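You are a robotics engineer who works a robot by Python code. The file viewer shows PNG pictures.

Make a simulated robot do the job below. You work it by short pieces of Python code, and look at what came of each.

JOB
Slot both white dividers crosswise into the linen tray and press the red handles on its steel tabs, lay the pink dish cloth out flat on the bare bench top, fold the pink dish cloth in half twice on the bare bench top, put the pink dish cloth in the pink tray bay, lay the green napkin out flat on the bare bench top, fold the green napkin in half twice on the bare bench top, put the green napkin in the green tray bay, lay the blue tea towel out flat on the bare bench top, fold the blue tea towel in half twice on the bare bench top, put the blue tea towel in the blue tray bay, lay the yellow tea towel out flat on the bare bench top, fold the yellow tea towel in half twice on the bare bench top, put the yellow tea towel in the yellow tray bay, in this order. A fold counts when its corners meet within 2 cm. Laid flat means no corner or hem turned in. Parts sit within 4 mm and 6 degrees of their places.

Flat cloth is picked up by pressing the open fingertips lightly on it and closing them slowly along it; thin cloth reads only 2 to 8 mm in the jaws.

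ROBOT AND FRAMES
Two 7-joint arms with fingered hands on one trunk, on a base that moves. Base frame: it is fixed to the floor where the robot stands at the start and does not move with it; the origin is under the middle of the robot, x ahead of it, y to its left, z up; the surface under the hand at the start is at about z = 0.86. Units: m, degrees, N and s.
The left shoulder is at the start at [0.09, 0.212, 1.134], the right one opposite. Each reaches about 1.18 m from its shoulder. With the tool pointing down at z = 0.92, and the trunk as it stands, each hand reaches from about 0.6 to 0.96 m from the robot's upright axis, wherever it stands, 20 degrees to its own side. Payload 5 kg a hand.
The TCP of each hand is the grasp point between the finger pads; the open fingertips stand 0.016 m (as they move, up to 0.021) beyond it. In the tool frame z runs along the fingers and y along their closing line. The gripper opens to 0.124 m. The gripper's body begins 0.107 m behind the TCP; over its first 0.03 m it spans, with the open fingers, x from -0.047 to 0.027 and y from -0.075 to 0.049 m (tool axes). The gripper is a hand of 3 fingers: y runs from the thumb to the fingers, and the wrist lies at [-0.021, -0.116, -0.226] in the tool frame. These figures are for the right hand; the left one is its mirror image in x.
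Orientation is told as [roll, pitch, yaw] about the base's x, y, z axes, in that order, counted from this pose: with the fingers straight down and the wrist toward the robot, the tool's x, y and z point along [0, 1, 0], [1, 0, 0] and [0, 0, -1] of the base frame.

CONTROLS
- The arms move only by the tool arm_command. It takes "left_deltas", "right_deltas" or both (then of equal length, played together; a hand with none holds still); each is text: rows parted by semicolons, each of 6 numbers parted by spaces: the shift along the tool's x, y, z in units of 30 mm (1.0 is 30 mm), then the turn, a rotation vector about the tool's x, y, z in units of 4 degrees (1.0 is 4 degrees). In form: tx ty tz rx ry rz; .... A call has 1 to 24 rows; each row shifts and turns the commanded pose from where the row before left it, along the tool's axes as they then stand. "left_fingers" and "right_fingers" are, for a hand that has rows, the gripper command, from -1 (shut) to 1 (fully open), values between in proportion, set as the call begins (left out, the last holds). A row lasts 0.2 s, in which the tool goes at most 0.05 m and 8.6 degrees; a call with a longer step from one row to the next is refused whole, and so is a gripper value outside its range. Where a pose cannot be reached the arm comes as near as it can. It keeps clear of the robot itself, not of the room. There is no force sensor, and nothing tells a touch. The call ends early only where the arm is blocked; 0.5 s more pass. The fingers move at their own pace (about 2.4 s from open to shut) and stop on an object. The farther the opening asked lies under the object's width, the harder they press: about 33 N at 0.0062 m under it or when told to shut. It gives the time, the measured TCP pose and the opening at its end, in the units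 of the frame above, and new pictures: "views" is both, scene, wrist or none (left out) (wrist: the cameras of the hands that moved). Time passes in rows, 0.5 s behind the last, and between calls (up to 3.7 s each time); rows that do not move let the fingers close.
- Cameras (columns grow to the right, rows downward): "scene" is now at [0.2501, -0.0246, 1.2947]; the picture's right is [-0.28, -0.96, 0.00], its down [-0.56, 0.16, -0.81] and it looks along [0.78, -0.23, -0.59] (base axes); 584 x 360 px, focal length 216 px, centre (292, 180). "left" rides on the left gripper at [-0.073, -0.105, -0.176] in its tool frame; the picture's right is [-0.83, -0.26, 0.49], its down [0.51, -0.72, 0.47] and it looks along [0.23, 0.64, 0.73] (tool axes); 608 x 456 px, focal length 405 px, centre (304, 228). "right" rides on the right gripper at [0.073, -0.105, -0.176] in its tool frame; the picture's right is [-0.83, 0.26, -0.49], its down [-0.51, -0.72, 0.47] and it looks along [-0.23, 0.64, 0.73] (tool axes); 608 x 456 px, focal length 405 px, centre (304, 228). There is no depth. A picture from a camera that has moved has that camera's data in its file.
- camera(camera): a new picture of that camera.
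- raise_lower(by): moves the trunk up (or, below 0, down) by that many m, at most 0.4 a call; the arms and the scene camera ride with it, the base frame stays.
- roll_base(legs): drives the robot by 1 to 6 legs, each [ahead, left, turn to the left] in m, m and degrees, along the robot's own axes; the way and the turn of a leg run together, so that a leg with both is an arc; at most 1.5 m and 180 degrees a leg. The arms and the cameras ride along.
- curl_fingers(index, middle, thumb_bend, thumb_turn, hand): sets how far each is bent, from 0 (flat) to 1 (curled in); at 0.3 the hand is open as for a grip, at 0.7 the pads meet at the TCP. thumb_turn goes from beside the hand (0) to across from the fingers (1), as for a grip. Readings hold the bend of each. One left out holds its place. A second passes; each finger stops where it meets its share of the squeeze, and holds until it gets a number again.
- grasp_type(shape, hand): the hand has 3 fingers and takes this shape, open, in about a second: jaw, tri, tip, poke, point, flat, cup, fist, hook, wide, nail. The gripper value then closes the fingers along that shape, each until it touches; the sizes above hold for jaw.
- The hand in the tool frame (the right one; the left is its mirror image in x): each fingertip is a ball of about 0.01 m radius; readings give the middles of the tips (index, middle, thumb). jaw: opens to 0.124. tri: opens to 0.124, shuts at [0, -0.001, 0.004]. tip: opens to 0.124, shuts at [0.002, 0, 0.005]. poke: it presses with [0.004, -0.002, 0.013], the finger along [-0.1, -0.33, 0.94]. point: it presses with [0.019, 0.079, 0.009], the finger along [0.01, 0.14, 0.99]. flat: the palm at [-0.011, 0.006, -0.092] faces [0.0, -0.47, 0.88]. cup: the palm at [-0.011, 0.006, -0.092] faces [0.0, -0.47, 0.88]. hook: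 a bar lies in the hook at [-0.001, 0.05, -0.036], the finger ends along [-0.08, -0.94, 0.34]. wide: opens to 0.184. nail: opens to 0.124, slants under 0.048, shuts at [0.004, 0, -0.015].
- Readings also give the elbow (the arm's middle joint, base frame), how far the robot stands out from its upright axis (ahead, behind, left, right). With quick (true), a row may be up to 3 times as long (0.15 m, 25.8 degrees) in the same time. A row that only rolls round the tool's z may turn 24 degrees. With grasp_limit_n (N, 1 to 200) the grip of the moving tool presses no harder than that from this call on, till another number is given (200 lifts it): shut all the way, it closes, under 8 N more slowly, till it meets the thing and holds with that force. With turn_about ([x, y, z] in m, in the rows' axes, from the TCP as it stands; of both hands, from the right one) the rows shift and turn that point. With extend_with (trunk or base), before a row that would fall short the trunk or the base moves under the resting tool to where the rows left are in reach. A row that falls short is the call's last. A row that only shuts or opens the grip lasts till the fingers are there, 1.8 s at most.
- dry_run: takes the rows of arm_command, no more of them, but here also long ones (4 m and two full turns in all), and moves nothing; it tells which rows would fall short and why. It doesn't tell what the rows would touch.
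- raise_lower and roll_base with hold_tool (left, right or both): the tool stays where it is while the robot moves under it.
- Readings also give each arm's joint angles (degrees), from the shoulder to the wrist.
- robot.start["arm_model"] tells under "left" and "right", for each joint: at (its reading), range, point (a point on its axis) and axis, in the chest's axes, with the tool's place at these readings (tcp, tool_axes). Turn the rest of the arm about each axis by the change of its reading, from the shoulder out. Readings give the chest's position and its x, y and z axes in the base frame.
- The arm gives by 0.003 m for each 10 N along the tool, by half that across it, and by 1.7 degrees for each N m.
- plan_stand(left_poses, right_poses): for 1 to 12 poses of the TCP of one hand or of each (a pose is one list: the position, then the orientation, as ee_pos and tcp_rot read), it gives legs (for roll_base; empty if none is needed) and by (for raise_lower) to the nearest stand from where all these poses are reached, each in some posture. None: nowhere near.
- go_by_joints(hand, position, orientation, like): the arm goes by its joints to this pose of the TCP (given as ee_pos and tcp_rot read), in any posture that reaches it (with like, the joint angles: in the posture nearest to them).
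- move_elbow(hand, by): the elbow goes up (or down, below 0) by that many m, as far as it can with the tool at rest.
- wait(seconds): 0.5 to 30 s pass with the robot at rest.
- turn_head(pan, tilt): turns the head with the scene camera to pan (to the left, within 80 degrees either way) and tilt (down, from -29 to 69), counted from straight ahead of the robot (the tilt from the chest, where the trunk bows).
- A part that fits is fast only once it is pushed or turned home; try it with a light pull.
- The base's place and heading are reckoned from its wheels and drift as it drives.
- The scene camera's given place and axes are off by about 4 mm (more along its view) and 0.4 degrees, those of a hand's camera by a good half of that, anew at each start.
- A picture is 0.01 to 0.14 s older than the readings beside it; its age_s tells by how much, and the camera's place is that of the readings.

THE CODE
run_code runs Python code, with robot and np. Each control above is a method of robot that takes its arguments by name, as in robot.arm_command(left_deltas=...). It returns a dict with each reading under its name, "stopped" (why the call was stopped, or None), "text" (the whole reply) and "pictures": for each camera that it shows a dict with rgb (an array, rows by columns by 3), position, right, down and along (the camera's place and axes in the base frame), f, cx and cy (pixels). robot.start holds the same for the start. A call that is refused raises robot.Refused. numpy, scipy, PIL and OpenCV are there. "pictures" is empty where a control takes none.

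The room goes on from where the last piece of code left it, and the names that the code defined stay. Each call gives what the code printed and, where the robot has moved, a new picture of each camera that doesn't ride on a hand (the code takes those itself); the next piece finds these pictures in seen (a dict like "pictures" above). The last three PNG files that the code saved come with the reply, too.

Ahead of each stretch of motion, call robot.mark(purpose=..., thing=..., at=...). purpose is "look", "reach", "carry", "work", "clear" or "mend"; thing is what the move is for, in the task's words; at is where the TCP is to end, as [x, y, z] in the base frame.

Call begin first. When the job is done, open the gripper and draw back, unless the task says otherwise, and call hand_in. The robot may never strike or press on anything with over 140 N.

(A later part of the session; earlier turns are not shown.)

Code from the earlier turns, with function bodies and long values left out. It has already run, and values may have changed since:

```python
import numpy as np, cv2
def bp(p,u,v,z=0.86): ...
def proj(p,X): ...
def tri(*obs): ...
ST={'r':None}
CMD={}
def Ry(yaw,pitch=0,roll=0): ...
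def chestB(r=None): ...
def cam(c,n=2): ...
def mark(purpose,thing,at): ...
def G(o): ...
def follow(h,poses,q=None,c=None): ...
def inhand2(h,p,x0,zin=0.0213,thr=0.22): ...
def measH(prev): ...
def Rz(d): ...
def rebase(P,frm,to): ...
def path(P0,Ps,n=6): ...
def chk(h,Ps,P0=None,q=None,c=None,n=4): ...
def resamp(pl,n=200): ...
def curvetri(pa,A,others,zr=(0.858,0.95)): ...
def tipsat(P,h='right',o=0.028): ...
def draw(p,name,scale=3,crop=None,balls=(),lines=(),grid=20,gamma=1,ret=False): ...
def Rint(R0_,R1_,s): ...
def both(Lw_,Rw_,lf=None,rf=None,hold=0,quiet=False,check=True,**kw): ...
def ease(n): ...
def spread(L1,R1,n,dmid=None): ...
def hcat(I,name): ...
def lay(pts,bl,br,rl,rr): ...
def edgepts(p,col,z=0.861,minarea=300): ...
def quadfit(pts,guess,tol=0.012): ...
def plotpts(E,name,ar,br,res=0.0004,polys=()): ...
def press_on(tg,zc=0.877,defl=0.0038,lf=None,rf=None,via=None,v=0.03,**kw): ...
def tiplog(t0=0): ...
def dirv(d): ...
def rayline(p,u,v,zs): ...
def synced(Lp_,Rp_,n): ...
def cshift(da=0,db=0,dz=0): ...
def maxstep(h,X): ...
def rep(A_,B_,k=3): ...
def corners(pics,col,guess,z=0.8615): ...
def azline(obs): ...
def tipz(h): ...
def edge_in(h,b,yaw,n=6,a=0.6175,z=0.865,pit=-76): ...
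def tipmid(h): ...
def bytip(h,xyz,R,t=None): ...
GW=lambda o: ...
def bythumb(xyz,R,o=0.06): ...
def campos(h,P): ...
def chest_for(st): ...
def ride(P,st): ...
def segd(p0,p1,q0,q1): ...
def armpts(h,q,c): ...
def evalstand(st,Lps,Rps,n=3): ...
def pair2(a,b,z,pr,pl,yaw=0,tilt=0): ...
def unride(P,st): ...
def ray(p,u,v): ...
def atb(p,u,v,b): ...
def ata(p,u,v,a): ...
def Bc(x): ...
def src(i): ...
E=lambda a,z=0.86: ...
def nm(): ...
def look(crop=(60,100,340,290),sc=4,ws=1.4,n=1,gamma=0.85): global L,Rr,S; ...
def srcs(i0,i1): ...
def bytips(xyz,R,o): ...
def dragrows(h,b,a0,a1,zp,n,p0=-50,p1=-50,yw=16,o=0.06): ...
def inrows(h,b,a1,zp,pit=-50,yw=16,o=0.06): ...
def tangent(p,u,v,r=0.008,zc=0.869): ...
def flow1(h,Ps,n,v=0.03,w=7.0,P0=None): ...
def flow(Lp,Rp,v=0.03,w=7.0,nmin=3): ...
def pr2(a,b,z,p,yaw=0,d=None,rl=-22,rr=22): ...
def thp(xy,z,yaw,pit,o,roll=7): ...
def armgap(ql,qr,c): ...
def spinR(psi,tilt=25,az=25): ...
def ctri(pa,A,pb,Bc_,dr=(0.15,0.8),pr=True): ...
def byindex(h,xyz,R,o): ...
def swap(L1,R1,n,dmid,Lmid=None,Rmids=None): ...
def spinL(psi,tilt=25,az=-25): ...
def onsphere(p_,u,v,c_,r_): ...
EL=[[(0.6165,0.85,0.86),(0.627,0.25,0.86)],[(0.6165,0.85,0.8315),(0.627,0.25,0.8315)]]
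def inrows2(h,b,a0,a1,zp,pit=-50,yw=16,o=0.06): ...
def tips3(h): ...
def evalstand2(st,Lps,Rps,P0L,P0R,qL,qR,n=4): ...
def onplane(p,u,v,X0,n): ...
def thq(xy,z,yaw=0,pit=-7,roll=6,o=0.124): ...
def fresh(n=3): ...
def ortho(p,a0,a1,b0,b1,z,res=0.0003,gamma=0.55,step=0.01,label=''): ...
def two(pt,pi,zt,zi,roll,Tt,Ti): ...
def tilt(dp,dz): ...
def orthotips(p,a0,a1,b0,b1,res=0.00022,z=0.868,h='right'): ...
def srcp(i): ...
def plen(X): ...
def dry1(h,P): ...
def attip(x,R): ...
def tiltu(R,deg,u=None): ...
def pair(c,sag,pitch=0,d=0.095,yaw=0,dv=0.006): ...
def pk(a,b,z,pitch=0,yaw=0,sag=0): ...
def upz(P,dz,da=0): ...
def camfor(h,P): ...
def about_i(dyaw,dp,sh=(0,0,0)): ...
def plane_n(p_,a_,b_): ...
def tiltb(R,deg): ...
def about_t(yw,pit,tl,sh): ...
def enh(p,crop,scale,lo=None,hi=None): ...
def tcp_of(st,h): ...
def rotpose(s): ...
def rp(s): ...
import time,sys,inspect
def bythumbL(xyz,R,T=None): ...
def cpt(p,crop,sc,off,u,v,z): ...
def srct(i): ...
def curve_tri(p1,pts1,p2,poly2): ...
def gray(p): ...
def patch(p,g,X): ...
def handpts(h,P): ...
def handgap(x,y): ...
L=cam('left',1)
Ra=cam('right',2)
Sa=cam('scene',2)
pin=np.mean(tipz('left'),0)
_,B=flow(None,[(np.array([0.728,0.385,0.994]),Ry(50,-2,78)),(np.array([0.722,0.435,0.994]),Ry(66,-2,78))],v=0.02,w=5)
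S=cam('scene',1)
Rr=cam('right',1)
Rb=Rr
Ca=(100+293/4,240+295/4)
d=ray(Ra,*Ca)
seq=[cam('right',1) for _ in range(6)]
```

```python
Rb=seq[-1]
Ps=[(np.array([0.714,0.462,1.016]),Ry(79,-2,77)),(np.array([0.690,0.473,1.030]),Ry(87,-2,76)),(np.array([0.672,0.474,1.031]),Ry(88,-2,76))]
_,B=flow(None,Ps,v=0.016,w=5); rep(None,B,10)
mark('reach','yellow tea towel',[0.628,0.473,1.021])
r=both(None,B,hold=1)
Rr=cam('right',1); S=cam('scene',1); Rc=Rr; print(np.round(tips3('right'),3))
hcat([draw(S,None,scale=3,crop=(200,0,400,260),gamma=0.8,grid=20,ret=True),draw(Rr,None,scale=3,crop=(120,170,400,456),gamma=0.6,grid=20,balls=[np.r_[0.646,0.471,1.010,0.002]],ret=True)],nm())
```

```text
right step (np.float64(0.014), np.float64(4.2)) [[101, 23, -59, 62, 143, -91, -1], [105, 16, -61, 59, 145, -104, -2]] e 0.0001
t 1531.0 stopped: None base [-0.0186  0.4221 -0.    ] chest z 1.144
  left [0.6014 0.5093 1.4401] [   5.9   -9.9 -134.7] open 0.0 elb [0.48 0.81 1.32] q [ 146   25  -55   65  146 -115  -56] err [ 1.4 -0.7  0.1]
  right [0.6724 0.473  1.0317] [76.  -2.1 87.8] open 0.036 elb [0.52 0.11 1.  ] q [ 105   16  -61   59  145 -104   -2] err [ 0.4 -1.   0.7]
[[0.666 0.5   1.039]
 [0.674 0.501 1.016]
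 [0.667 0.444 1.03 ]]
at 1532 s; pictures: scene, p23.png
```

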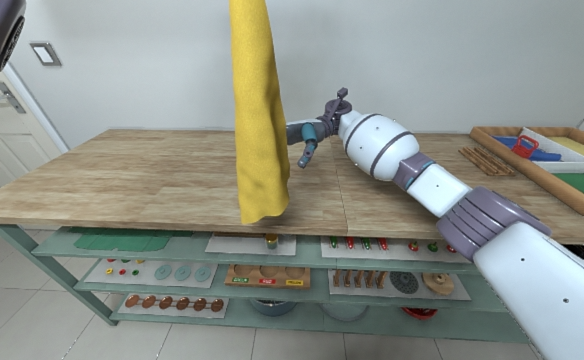

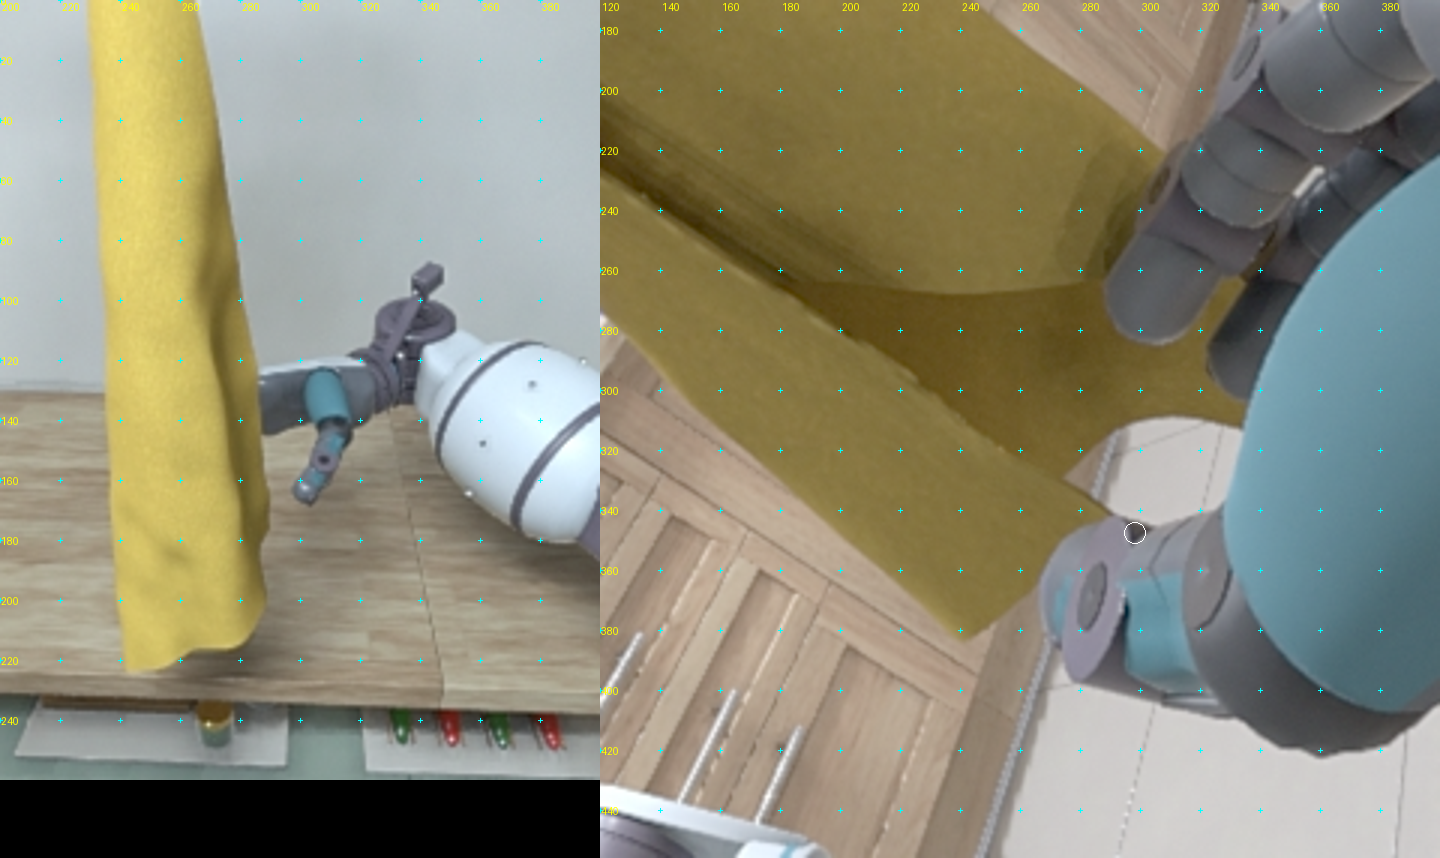

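```python
Rq=Ry(88,-2,76)
B=[(np.array(x),Rq) for x in ((0.662,0.474,1.029),(0.646,0.474,1.025),(0.634,0.474,1.0225),(0.629,0.474,1.0215))]
r=both(None,B,quiet=True)
Rd=cam('right',1)
r=both(None,[B[-1]]*6,rf=-1,grasp_limit_n=12,quiet=True)
d0=np.linalg.norm(np.mean(tipz('left'),0)-np.mean(tipz('right'),0)); print(d0,np.linalg.norm(CMD['left'][0]-CMD['right'][0]),ST['r']['right_bend'],np.round(tips3('right'),3))
Rr=cam('right',2); S=cam('scene',1)
hcat([draw(Rd,None,scale=4,crop=(180,220,380,420),gamma=0.6,grid=20,ret=True),draw(Rr,None,scale=4,crop=(180,220,380,420),gamma=0.6,grid=20,ret=True)],nm())
```

```text
0.4197802626242554 0.42104542510280274 [0.68, 0.71, 0.7, 1.0] [[0.623 0.484 1.028]
 [0.628 0.478 1.005]
 [0.625 0.466 1.02 ]]
at 1543 s; pictures: scene, p24.png
```

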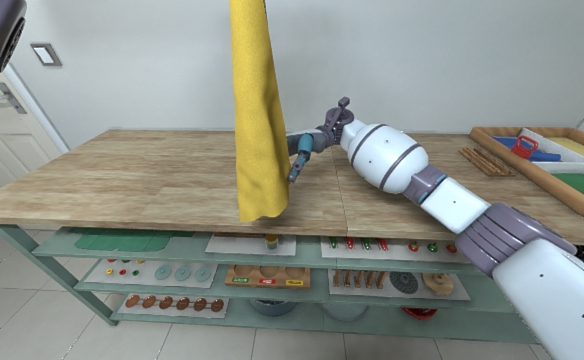

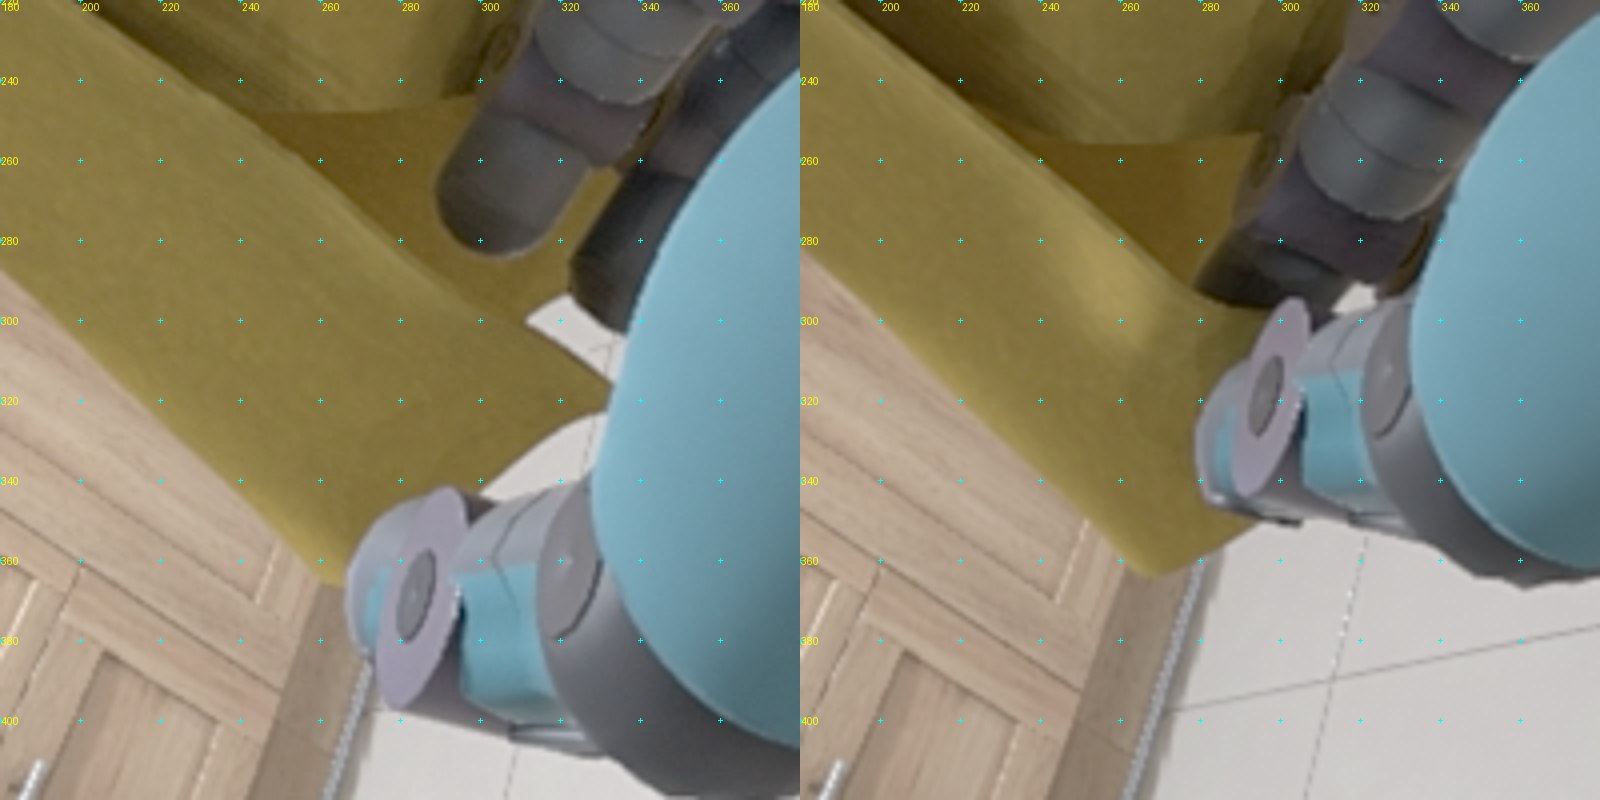

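```python
L1=(np.array([0.65,0.7645,1.19]),Ry(-10,5,-3)); R1=(np.array([0.65,0.3455,1.19]),Ry(10,5,3))
A,B=spread(L1,R1,24,dmid=0.010); rep(A,B,7)
FL=follow('left',A); FR=follow('right',B)
print('armgap',round(min(armgap(x[0],y[0],chestB()) for x,y in zip(FL,FR)),3),min(handgap(x,y) for x,y in zip(A,B)))
mark('work','yellow tea towel',R1[0])
r=both(A,B,hold=1,grasp_limit_n=12)
look(crop=(0,40,400,300),sc=3.5,n=1,gamma=0.8)
```

```text
left step (np.float64(0.02), np.float64(6.5)) [[145, 27, -56, 66, 145, -114, -54], [145, 44, -61, 79, 136, -102, -35], [146, 61, -69, 95, 117, -90, -6], [145, 68, -77, 107, 97, -87, 27], [145, 68, -79, 109, 93, -88, 33]] e 0.0002
right step (np.float64(0.012), np.float64(5.3)) [[103, 21, -62, 72, 144, -98, 0], [109, 36, -63, 87, 130, -86, 11], [124, 47, -68, 104, 108, -80, 35], [139, 45, -73, 111, 89, -90, 57], [141, 43, -74, 112, 86, -93, 60]] e 0.0002
armgap 0.41 0.32444918654639043
t 1549.5 stopped: None base [-0.0186  0.4221 -0.    ] chest z 1.1463
  left [0.6501 0.7649 1.1919] [ -3.    4.8 -10.3] open 0.0 elb [0.27 1.06 1.22] q [145  69 -78 108  93 -88  33] err [0.1 0.4 1.9]
  right [0.6522 0.3453 1.1895] [3.3 4.8 9.8] open 0.0 elb [ 0.43 -0.09  1.25] q [141  43 -74 112  86 -93  60] err [ 2.2 -0.2 -0.5]
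at 1551 s; pictures: scene, p25.png, p26.png
```

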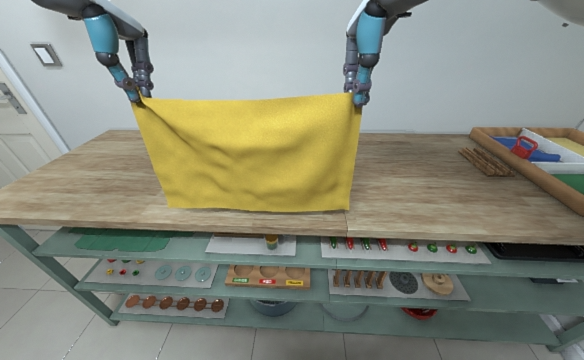

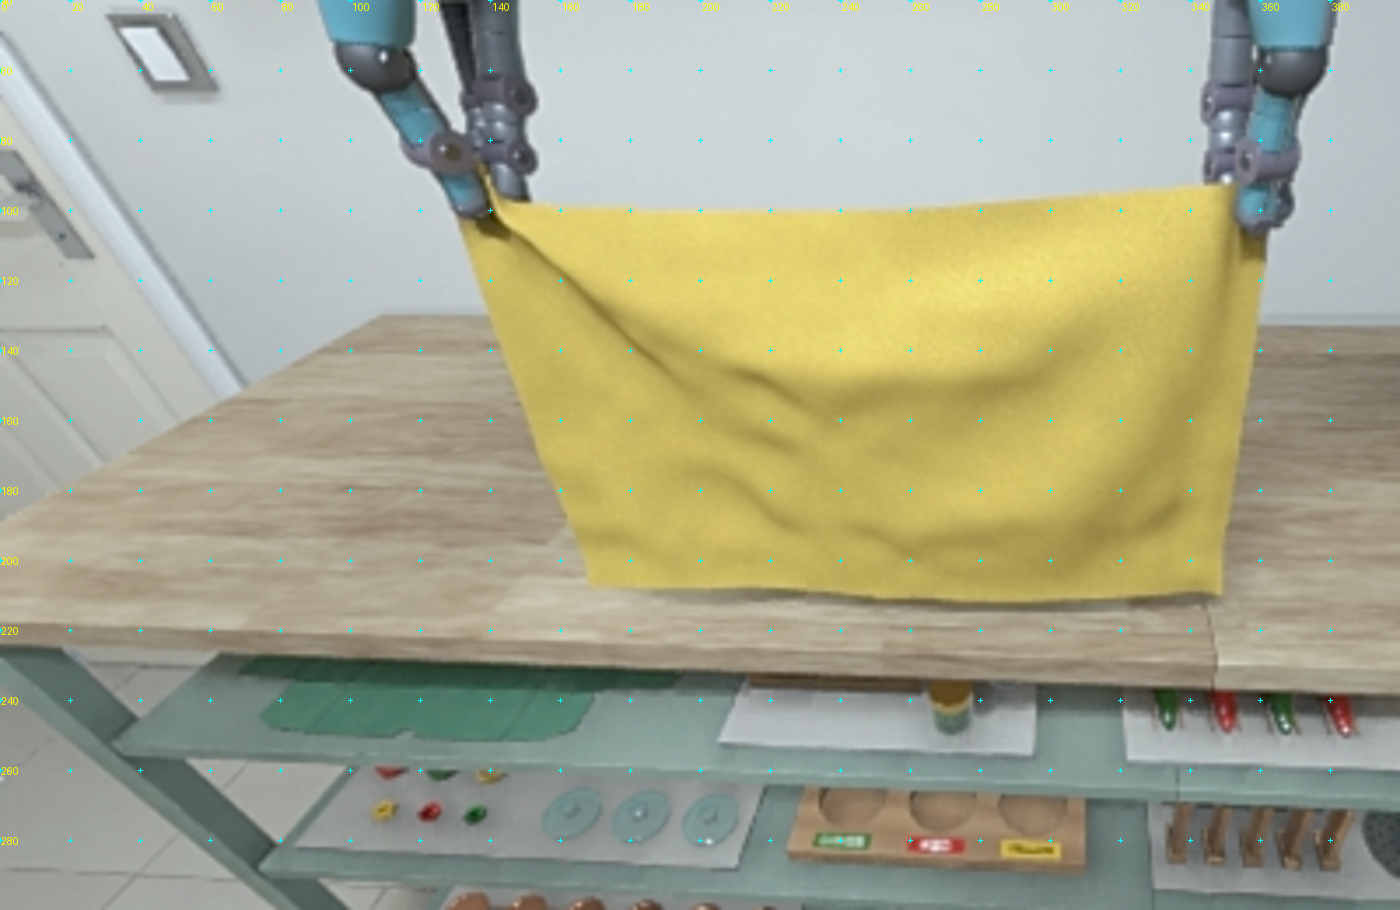

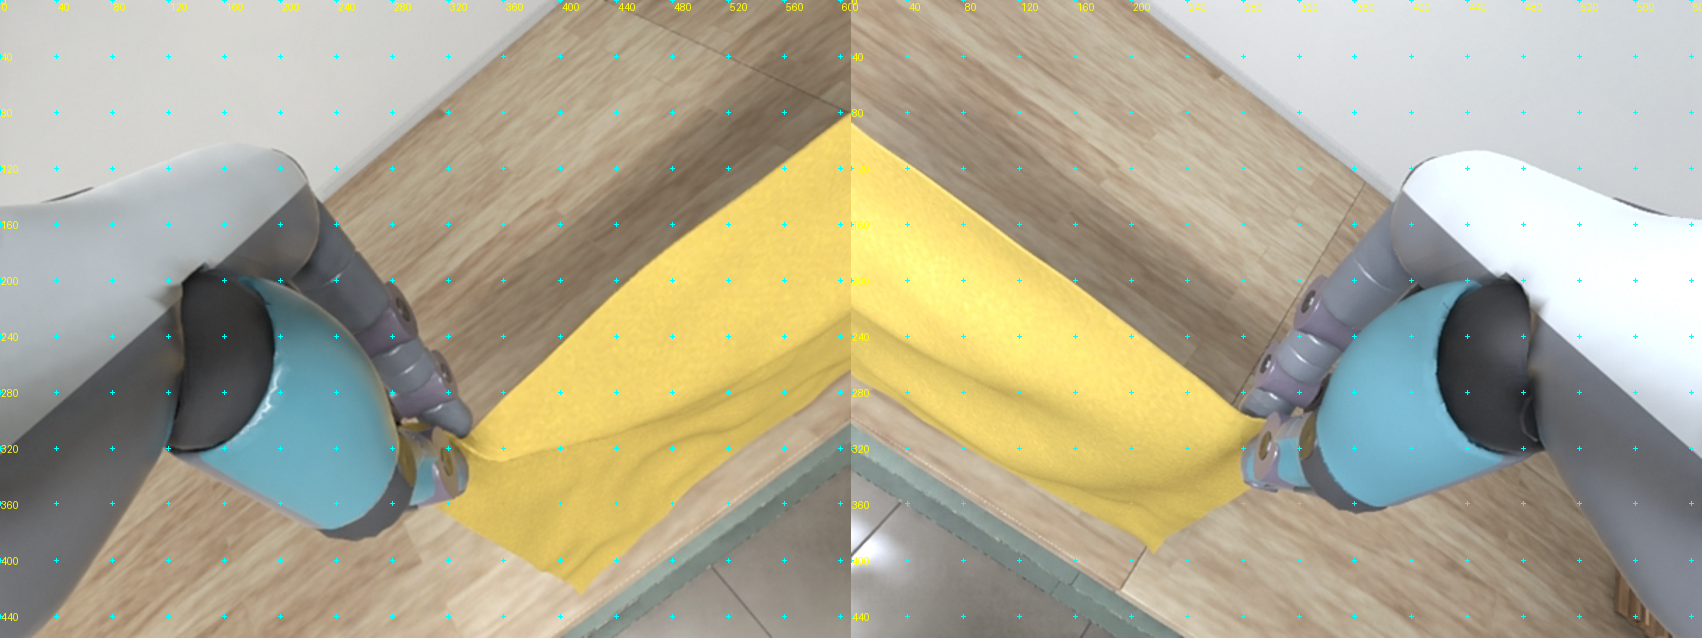

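```python
BL,e1=tri((S,168.3,207),(L,416,424)); BR,e2=tri((S,349,210),(Rr,217,395)); print(np.round(BL,4),e1,np.round(BR,4),e2,np.linalg.norm(BL-BR))
print('drop',np.linalg.norm(BL-np.mean(tipz('left'),0)),np.linalg.norm(BR-np.mean(tipz('right'),0)))
L=cam('left',3); S=cam('scene',3); Rr=cam('right',3)
hcat([draw(S,None,scale=14,crop=(115,72,170,122),gamma=0.9,grid=10,ret=True),draw(L,None,scale=7,crop=(265,275,385,375),gamma=0.8,grid=20,ret=True)],nm())
```

```text
[0.6181 0.786  0.9171] [array([ 0., -0.]), array([-0., -0.])] [0.6552 0.3193 0.9023] [array([-0., -0.]), array([0., 0.])] 0.46842124917359046
drop 0.27266177299622824 0.2828065751561927
at 1559 s; pictures: p27.png
```

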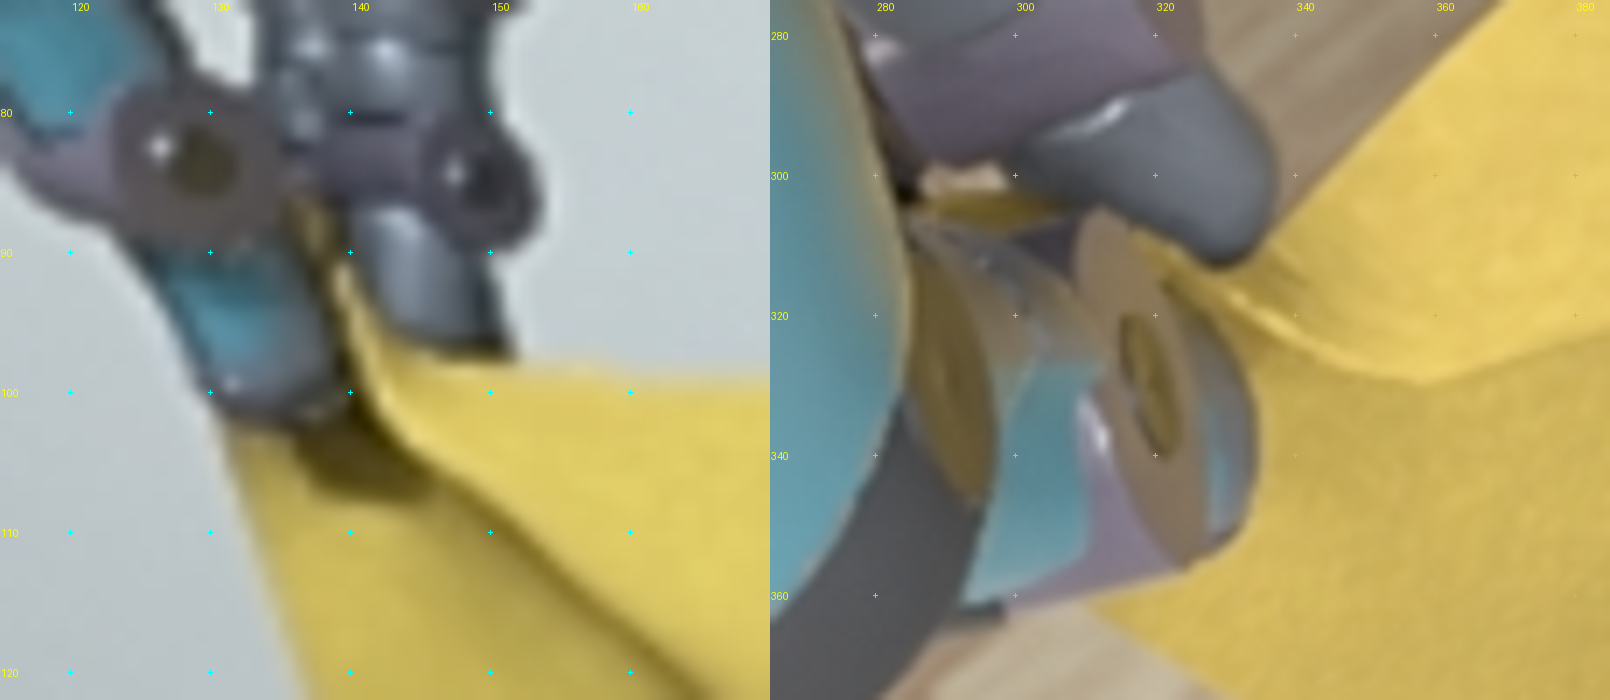

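```python
mark('work','yellow tea towel',[0.927,0.3435,0.893])
pr=[(0.622,1.185),(0.600,1.125),(0.660,1.046),(0.770,0.968),(0.867,0.917),(0.930,0.893)]
pl=[(0.622,1.185),(0.600,1.118),(0.660,1.040),(0.768,0.964),(0.862,0.915),(0.921,0.893)]
pit=[5,8,12,17,20,20]
Lp=[(np.array([a,0.767,z]),Ry(-10,p,-3)) for (a,z),p in zip(pl,pit)]; Rp=[(np.array([a,0.3435,z]),Ry(10,p,3)) for (a,z),p in zip(pr,pit)]
A,B=synced(Lp,Rp,24); rep(A,B,6)
r=both(A,B)
look(crop=(140,120,400,260),sc=5.5,n=2,gamma=0.8)
```

```text
left step (np.float64(0.026), np.float64(1.0)) [[145, 70, -78, 110, 93, -89, 33], [139, 75, -82, 118, 91, -84, 35], [131, 64, -88, 101, 87, -78, 29], [126, 49, -90, 75, 88, -75, 18], [124, 39, -90, 57, 90, -73, 10]] e 0.0002
right step (np.float64(0.027), np.float64(1.0)) [[141, 44, -73, 114, 86, -93, 62], [135, 46, -77, 121, 84, -91, 66], [128, 40, -82, 103, 79, -84, 54], [123, 30, -85, 77, 80, -80, 39], [122, 21, -85, 58, 81, -77, 29]] e 0.0002
t 1565.6 stopped: None base [-0.0186  0.4221 -0.    ] chest z 1.1428
  left [0.9223 0.7665 0.8916] [-3.2 20.  -9.8] open 0.0 elb [0.47 0.91 1.13] q [124  39 -89  57  89 -74  10] err [ 1.3 -0.5 -1.4]
  right [0.9329 0.3433 0.8896] [ 3.  20.4  9.8] open 0.0 elb [0.53 0.07 1.12] q [122  21 -84  58  80 -77  28] err [ 2.9 -0.2 -3.4]
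at 1566 s; pictures: scene, p28.png, p29.png
```

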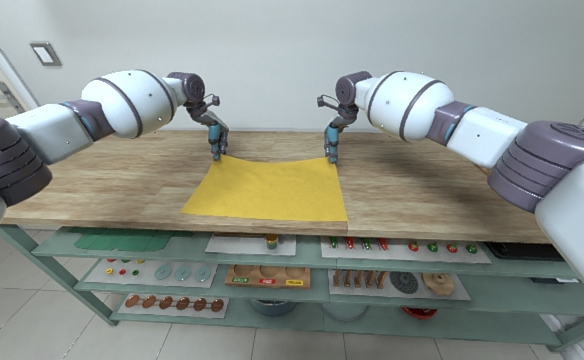

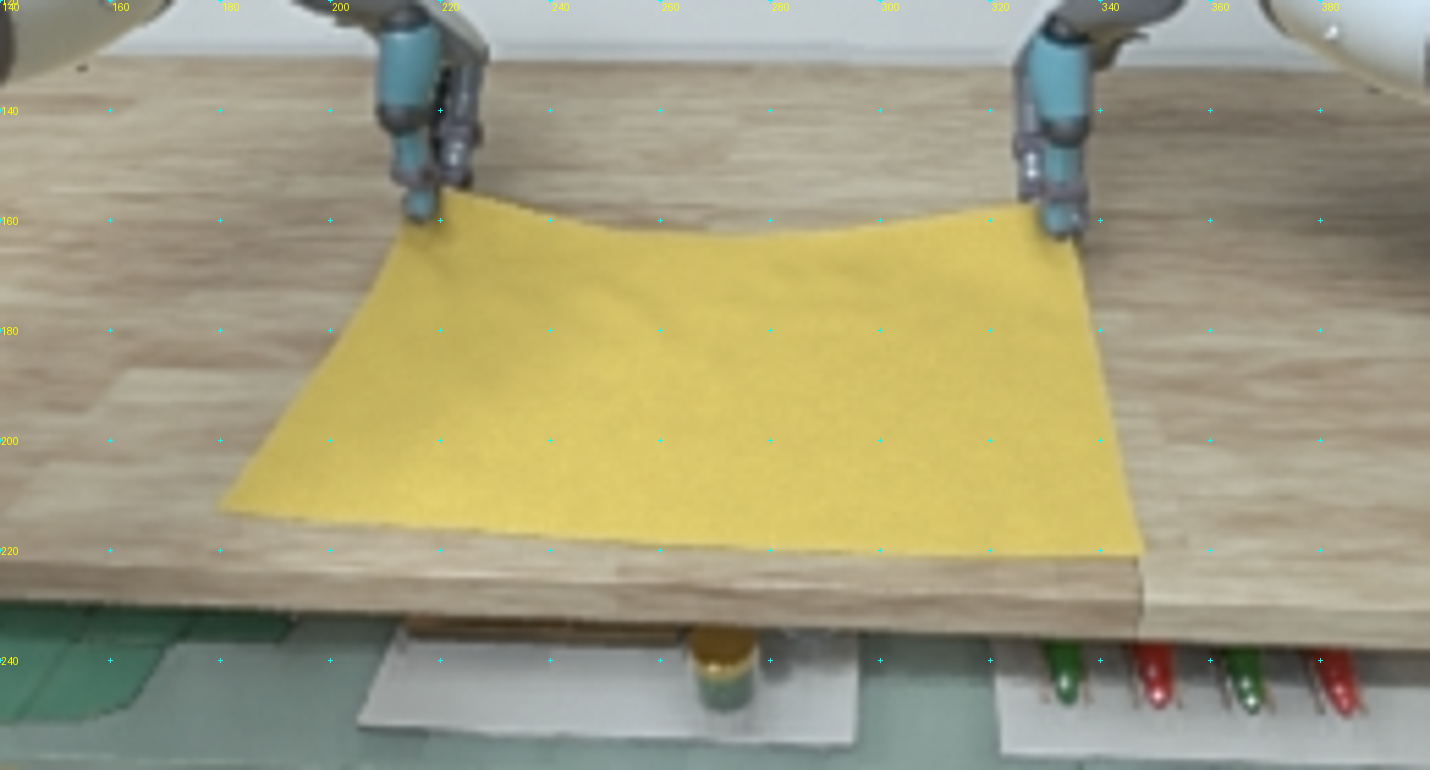

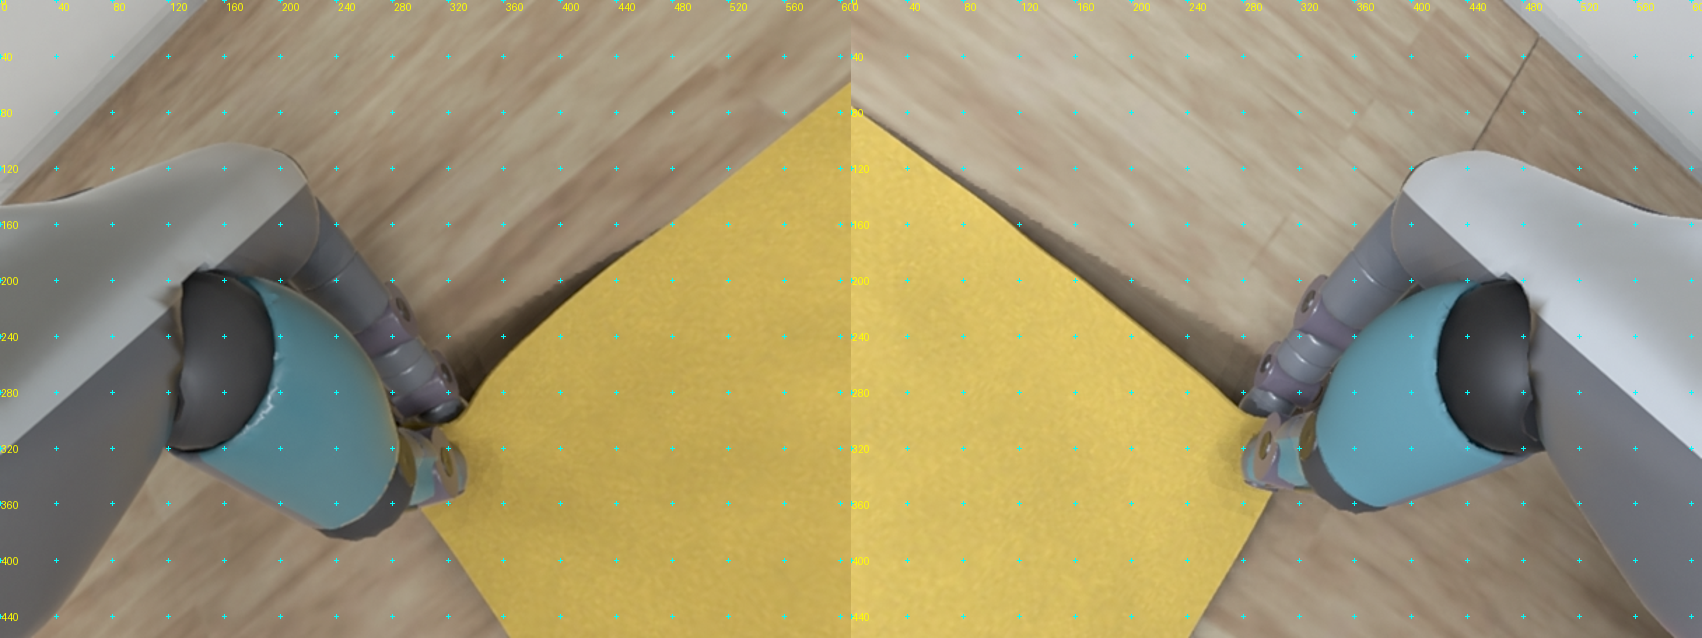

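```python
mark('clear','yellow tea towel',[0.918,0.34,0.96])
L0,R0=CMD['left'][0].copy(),CMD['right'][0].copy()
seq=[((0,0,0),18),((0,0,0.001),16),((0,0,0.002),16),((0,0,0.002),16),((0,0,0.002),16),((0.003,0,0.005),15),((0.006,0,0.015),13),((0.006,0,0.031),9),((0.0,0,0.050),4),((-0.012,0,0.068),-1)]
A=[(L0+np.array(d),Ry(-10,p,-1)) for d,p in seq]; B=[(R0+np.array(d),Ry(10,p,1)) for d,p in seq]
r=both(A,B,lf=GW(0.09),rf=G(0.09))
S=cam('scene',6); L=cam('left',4); Rr=cam('right',4)
draw(S,nm(),scale=7,crop=(150,140,380,250),gamma=0.8,grid=10,lines=EL)
hcat([ortho(L,0.86,1.0,0.68,0.82,0.862,res=0.0002,gamma=1),ortho(Rr,0.86,1.0,0.28,0.42,0.862,res=0.0002,gamma=1)],nm())
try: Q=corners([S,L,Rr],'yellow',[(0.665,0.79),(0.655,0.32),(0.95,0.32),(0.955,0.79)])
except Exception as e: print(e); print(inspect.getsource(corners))
```

```text
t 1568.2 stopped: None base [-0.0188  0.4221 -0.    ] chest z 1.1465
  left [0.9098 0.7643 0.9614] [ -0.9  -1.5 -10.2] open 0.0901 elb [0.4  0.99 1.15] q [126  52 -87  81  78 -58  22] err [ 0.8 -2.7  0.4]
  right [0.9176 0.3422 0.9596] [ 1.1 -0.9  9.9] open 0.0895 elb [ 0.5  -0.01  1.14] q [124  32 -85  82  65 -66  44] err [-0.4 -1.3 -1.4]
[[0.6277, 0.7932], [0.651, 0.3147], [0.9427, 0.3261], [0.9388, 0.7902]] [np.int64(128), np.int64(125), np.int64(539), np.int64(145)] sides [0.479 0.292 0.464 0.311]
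at 1568 s; pictures: scene, p30.png, p31.png
```

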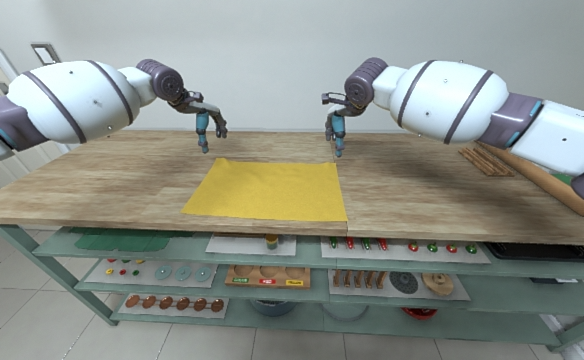

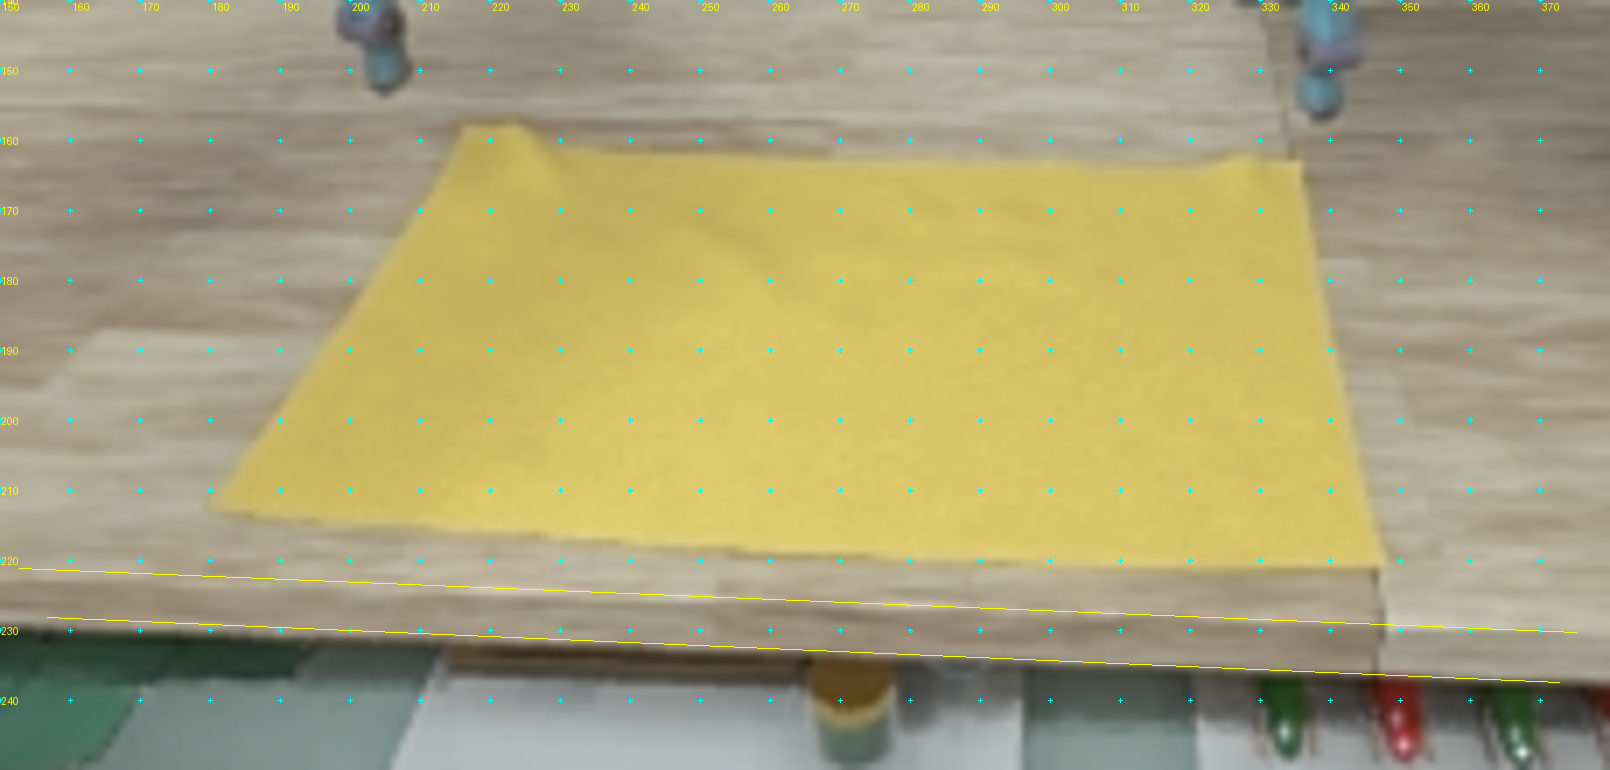

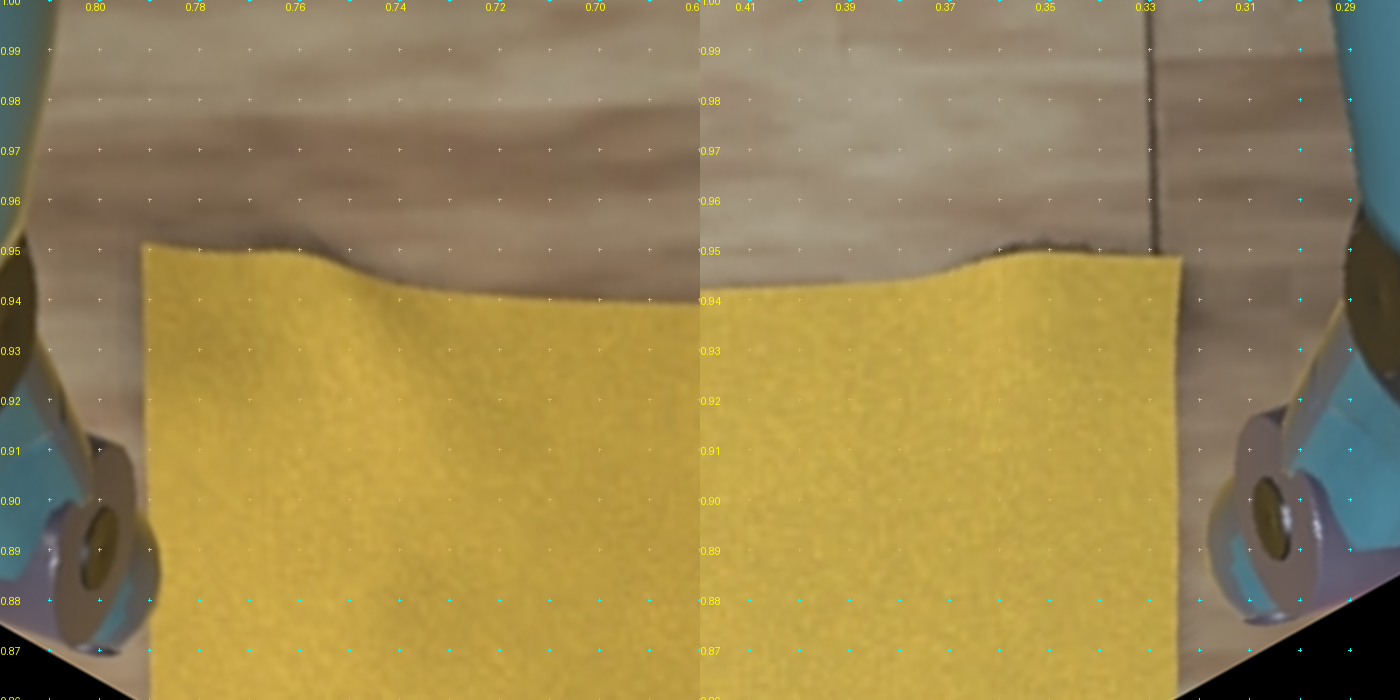

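```python
for nme,(p,X,s) in {'FL':(L,(0.9513,0.7915),(216,157.8)),'FLb':(L,(0.9495,0.759),(224.5,157.7)),'FR':(Rr,(0.9488,0.3235),(336,163)),'FRb':(Rr,(0.950,0.353),(328,162.2))}.items():
    u,v=proj(p,np.r_[X,0.862]); print(nme,[np.round(x,4) for x in tri((p,u,v),(S,*s))[:1]])
print('NL',np.round(bp(S,180.2,212.7,0.862),4),'NR',np.round(bp(S,348,221,0.862),4),[np.round(bp(S,u,v,0.862),4).tolist() for u,v in ((200,214.3),(240,217.3),(290,220.2),(330,220.8))])
```

```text
FL [array([0.9443, 0.7893, 0.8731])]
FLb [array([0.9423, 0.7561, 0.8753])]
FR [array([0.9465, 0.3245, 0.8661])]
FRb [array([0.9462, 0.3544, 0.8687])]
NL [0.6519 0.7892 0.862 ] NR [0.6534 0.3164 0.862 ] [[0.6497, 0.7298, 0.862], [0.6462, 0.6133, 0.862], [0.6452, 0.4737, 0.862], [0.6507, 0.365, 0.862]]
at 1568 s; pictures: none, as the robot has not moved
```

```python
o=0.06; bl,br=0.759,0.351
RL_,RR_=Ry(-16,-50),Ry(16,-50)
Lp=[(np.array([0.77,0.765,0.975]),Ry(-14,-20)),bytips([0.664,bl,0.962],Ry(-16,-42),o),bytips([0.640,bl,0.888],RL_,o)]
Rp=[(np.array([0.78,0.345,0.975]),Ry(13,-20)),bytips([0.670,br,0.962],Ry(16,-42),o),bytips([0.647,br,0.888],RR_,o)]
A,B=synced(Lp,Rp,14)
mark('reach','yellow tea towel',Rp[-1][0])
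r=both(A,B,lf=GW(o),rf=G(o),quiet=True)
if r is not None:
    A=inrows2('left',bl,0.640,0.686,0.8675)+dragrows('left',bl,0.686,0.6245,0.8672,10,-50,-55)
    B=inrows2('right',br,0.647,0.689,0.8675)+dragrows('right',br,0.689,0.6345,0.8672,10,-50,-55)
    mark('work','yellow tea towel',B[-1][0])
    r=both(A,B)
    for h in ('left','right'): print(h,np.round(tipz(h),4).tolist())
    look(crop=(140,140,400,280),sc=5.5,n=3)
```

```text
t 1575.5 stopped: None base [-0.0186  0.4221 -0.    ] chest z 1.1447
  left [0.5996 0.7654 0.8405] [ -0.1 -55.3 -15.7] open 0.0596 elb [0.1  1.11 1.11] q [ 103   91 -110  131  -70  -45  139] err [ 0.5 -0.9  3.1]
  right [0.6121 0.3433 0.8399] [ -0.3 -55.4  16. ] open 0.061 elb [ 0.3  -0.17  0.96] q [ 87  58 -94 138 -46 -68 100] err [ 2.9 -0.4  2.5]
left [[0.6235, 0.7489, 0.8701], [0.6299, 0.7742, 0.8704], [0.5796, 0.7708, 0.8047]]
right [[0.6351, 0.3586, 0.8696], [0.6418, 0.3348, 0.8701], [0.5926, 0.3378, 0.8036]]
at 1576 s; pictures: scene, p32.png, p33.png
```

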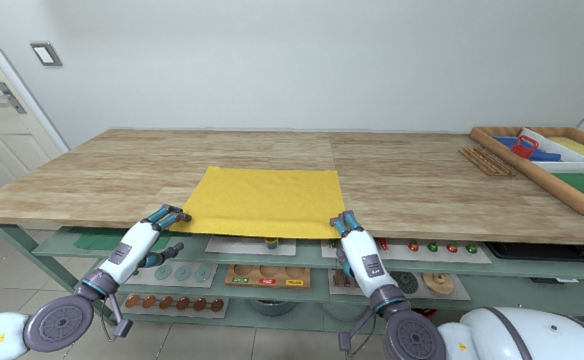

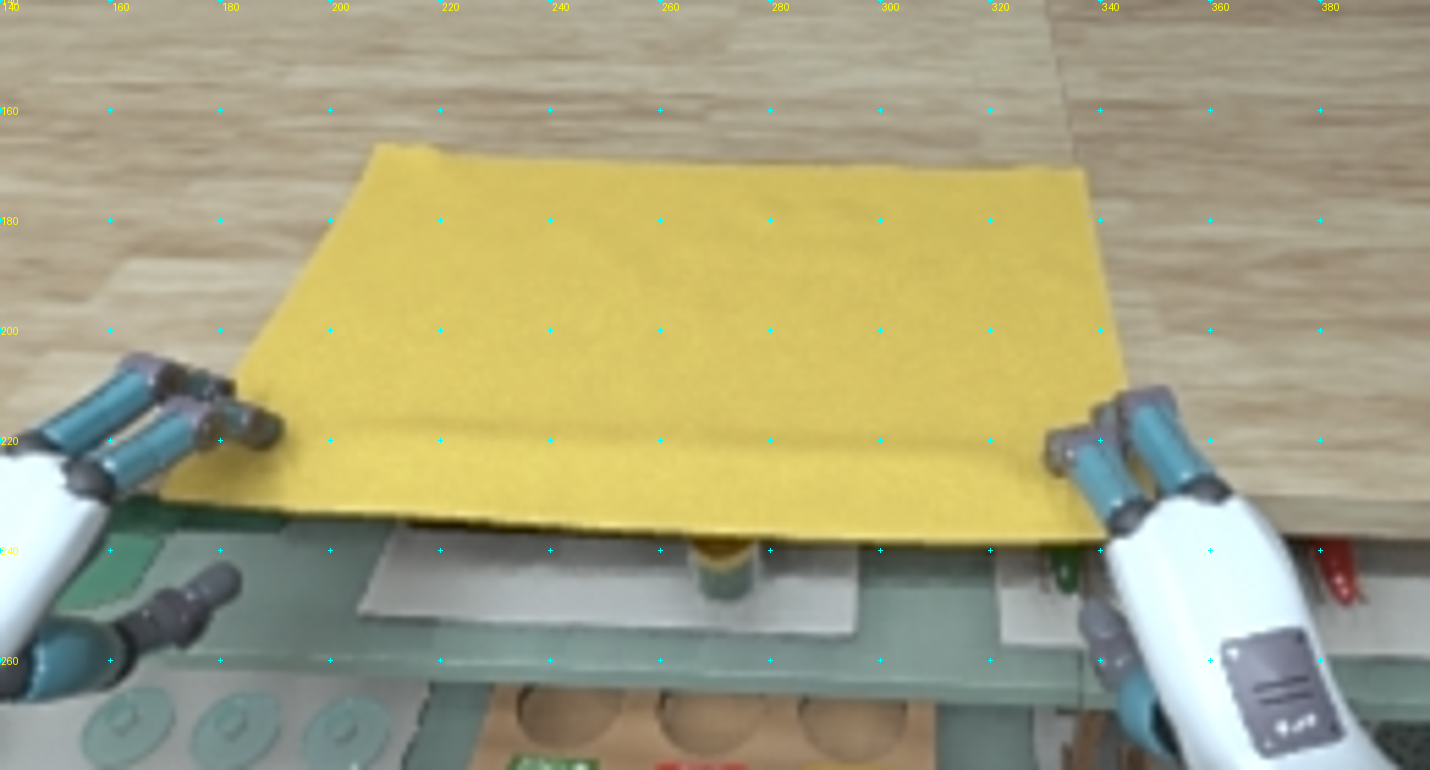

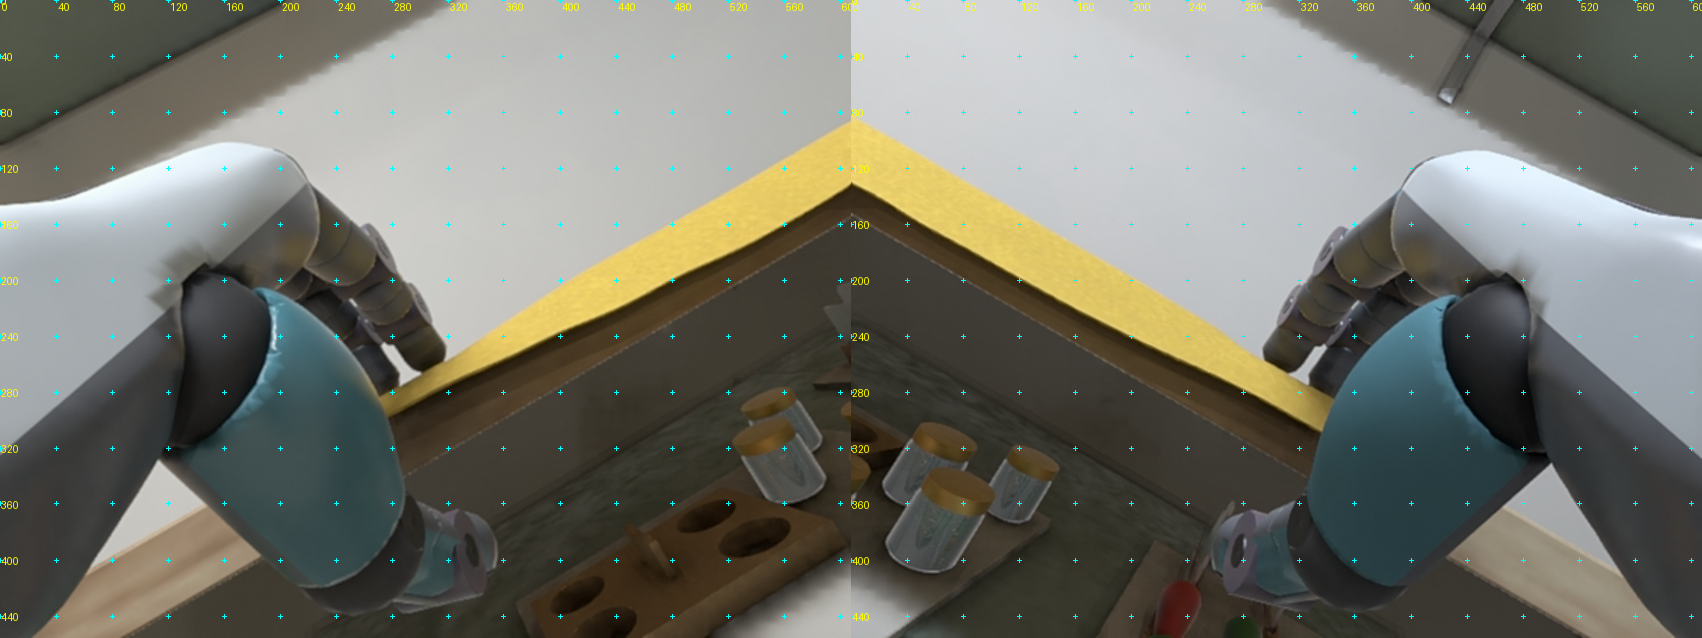

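```python
for z in (0.861,0.856): print(z,[np.round(bp(S,u,v,z)[:2],4).tolist() for u,v in [(168.7,230.7),(185,232),(200,233),(240,235),(290,238),(325,238.7),(338,238.5)]])
Hh=curve_tri(S,[(185,232),(200,233)],L,[(272,300),(320,272),(400,234),(480,198),(560,158),(608,130)])
Hh=curve_tri(S,[(325,238.7),(338,238.5)],Rr,[(336,310),(280,278),(200,240),(120,200),(40,155),(0,130)])
print('far',np.round(bp(S,208.3,166,0.870),4),np.round(bp(S,337.3,170.5,0.864),4),[np.round(bp(S,u,v,0.862)[:2],4).tolist() for u,v in [(230,168.4),(280,170),(320,170.6)]])
print('right edge',np.round(bp(S,345,210,0.862),4))
```

```text
0.861 [[0.5855, 0.7858], [0.5844, 0.7411], [0.5839, 0.7008], [0.585, 0.5961], [0.5847, 0.4684], [0.5888, 0.3813], [0.5917, 0.349]]
0.856 [[0.5895, 0.7898], [0.5884, 0.7446], [0.588, 0.7039], [0.589, 0.598], [0.5887, 0.4688], [0.5928, 0.3807], [0.5958, 0.3481]]
(185, 232) [328.4 268. ] [0.5885 0.7446 0.8557] 0.4
(200, 233) [396.8 235.5] [0.5908 0.7061 0.8526] 0.3
(325, 238.7) [253.5 265.4] [0.5994 0.3797 0.8479] 0.1
(338, 238.5) [310.7 295.5] [0.6014 0.3469 0.8492] 0.3
far [0.8856 0.7981 0.87  ] [0.8957 0.3241 0.864 ] [[0.8869, 0.7177], [0.8884, 0.5314], [0.894, 0.386]]
right edge [0.6942 0.32   0.862 ]
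at 1576 s; pictures: none, as the robot has not moved
```

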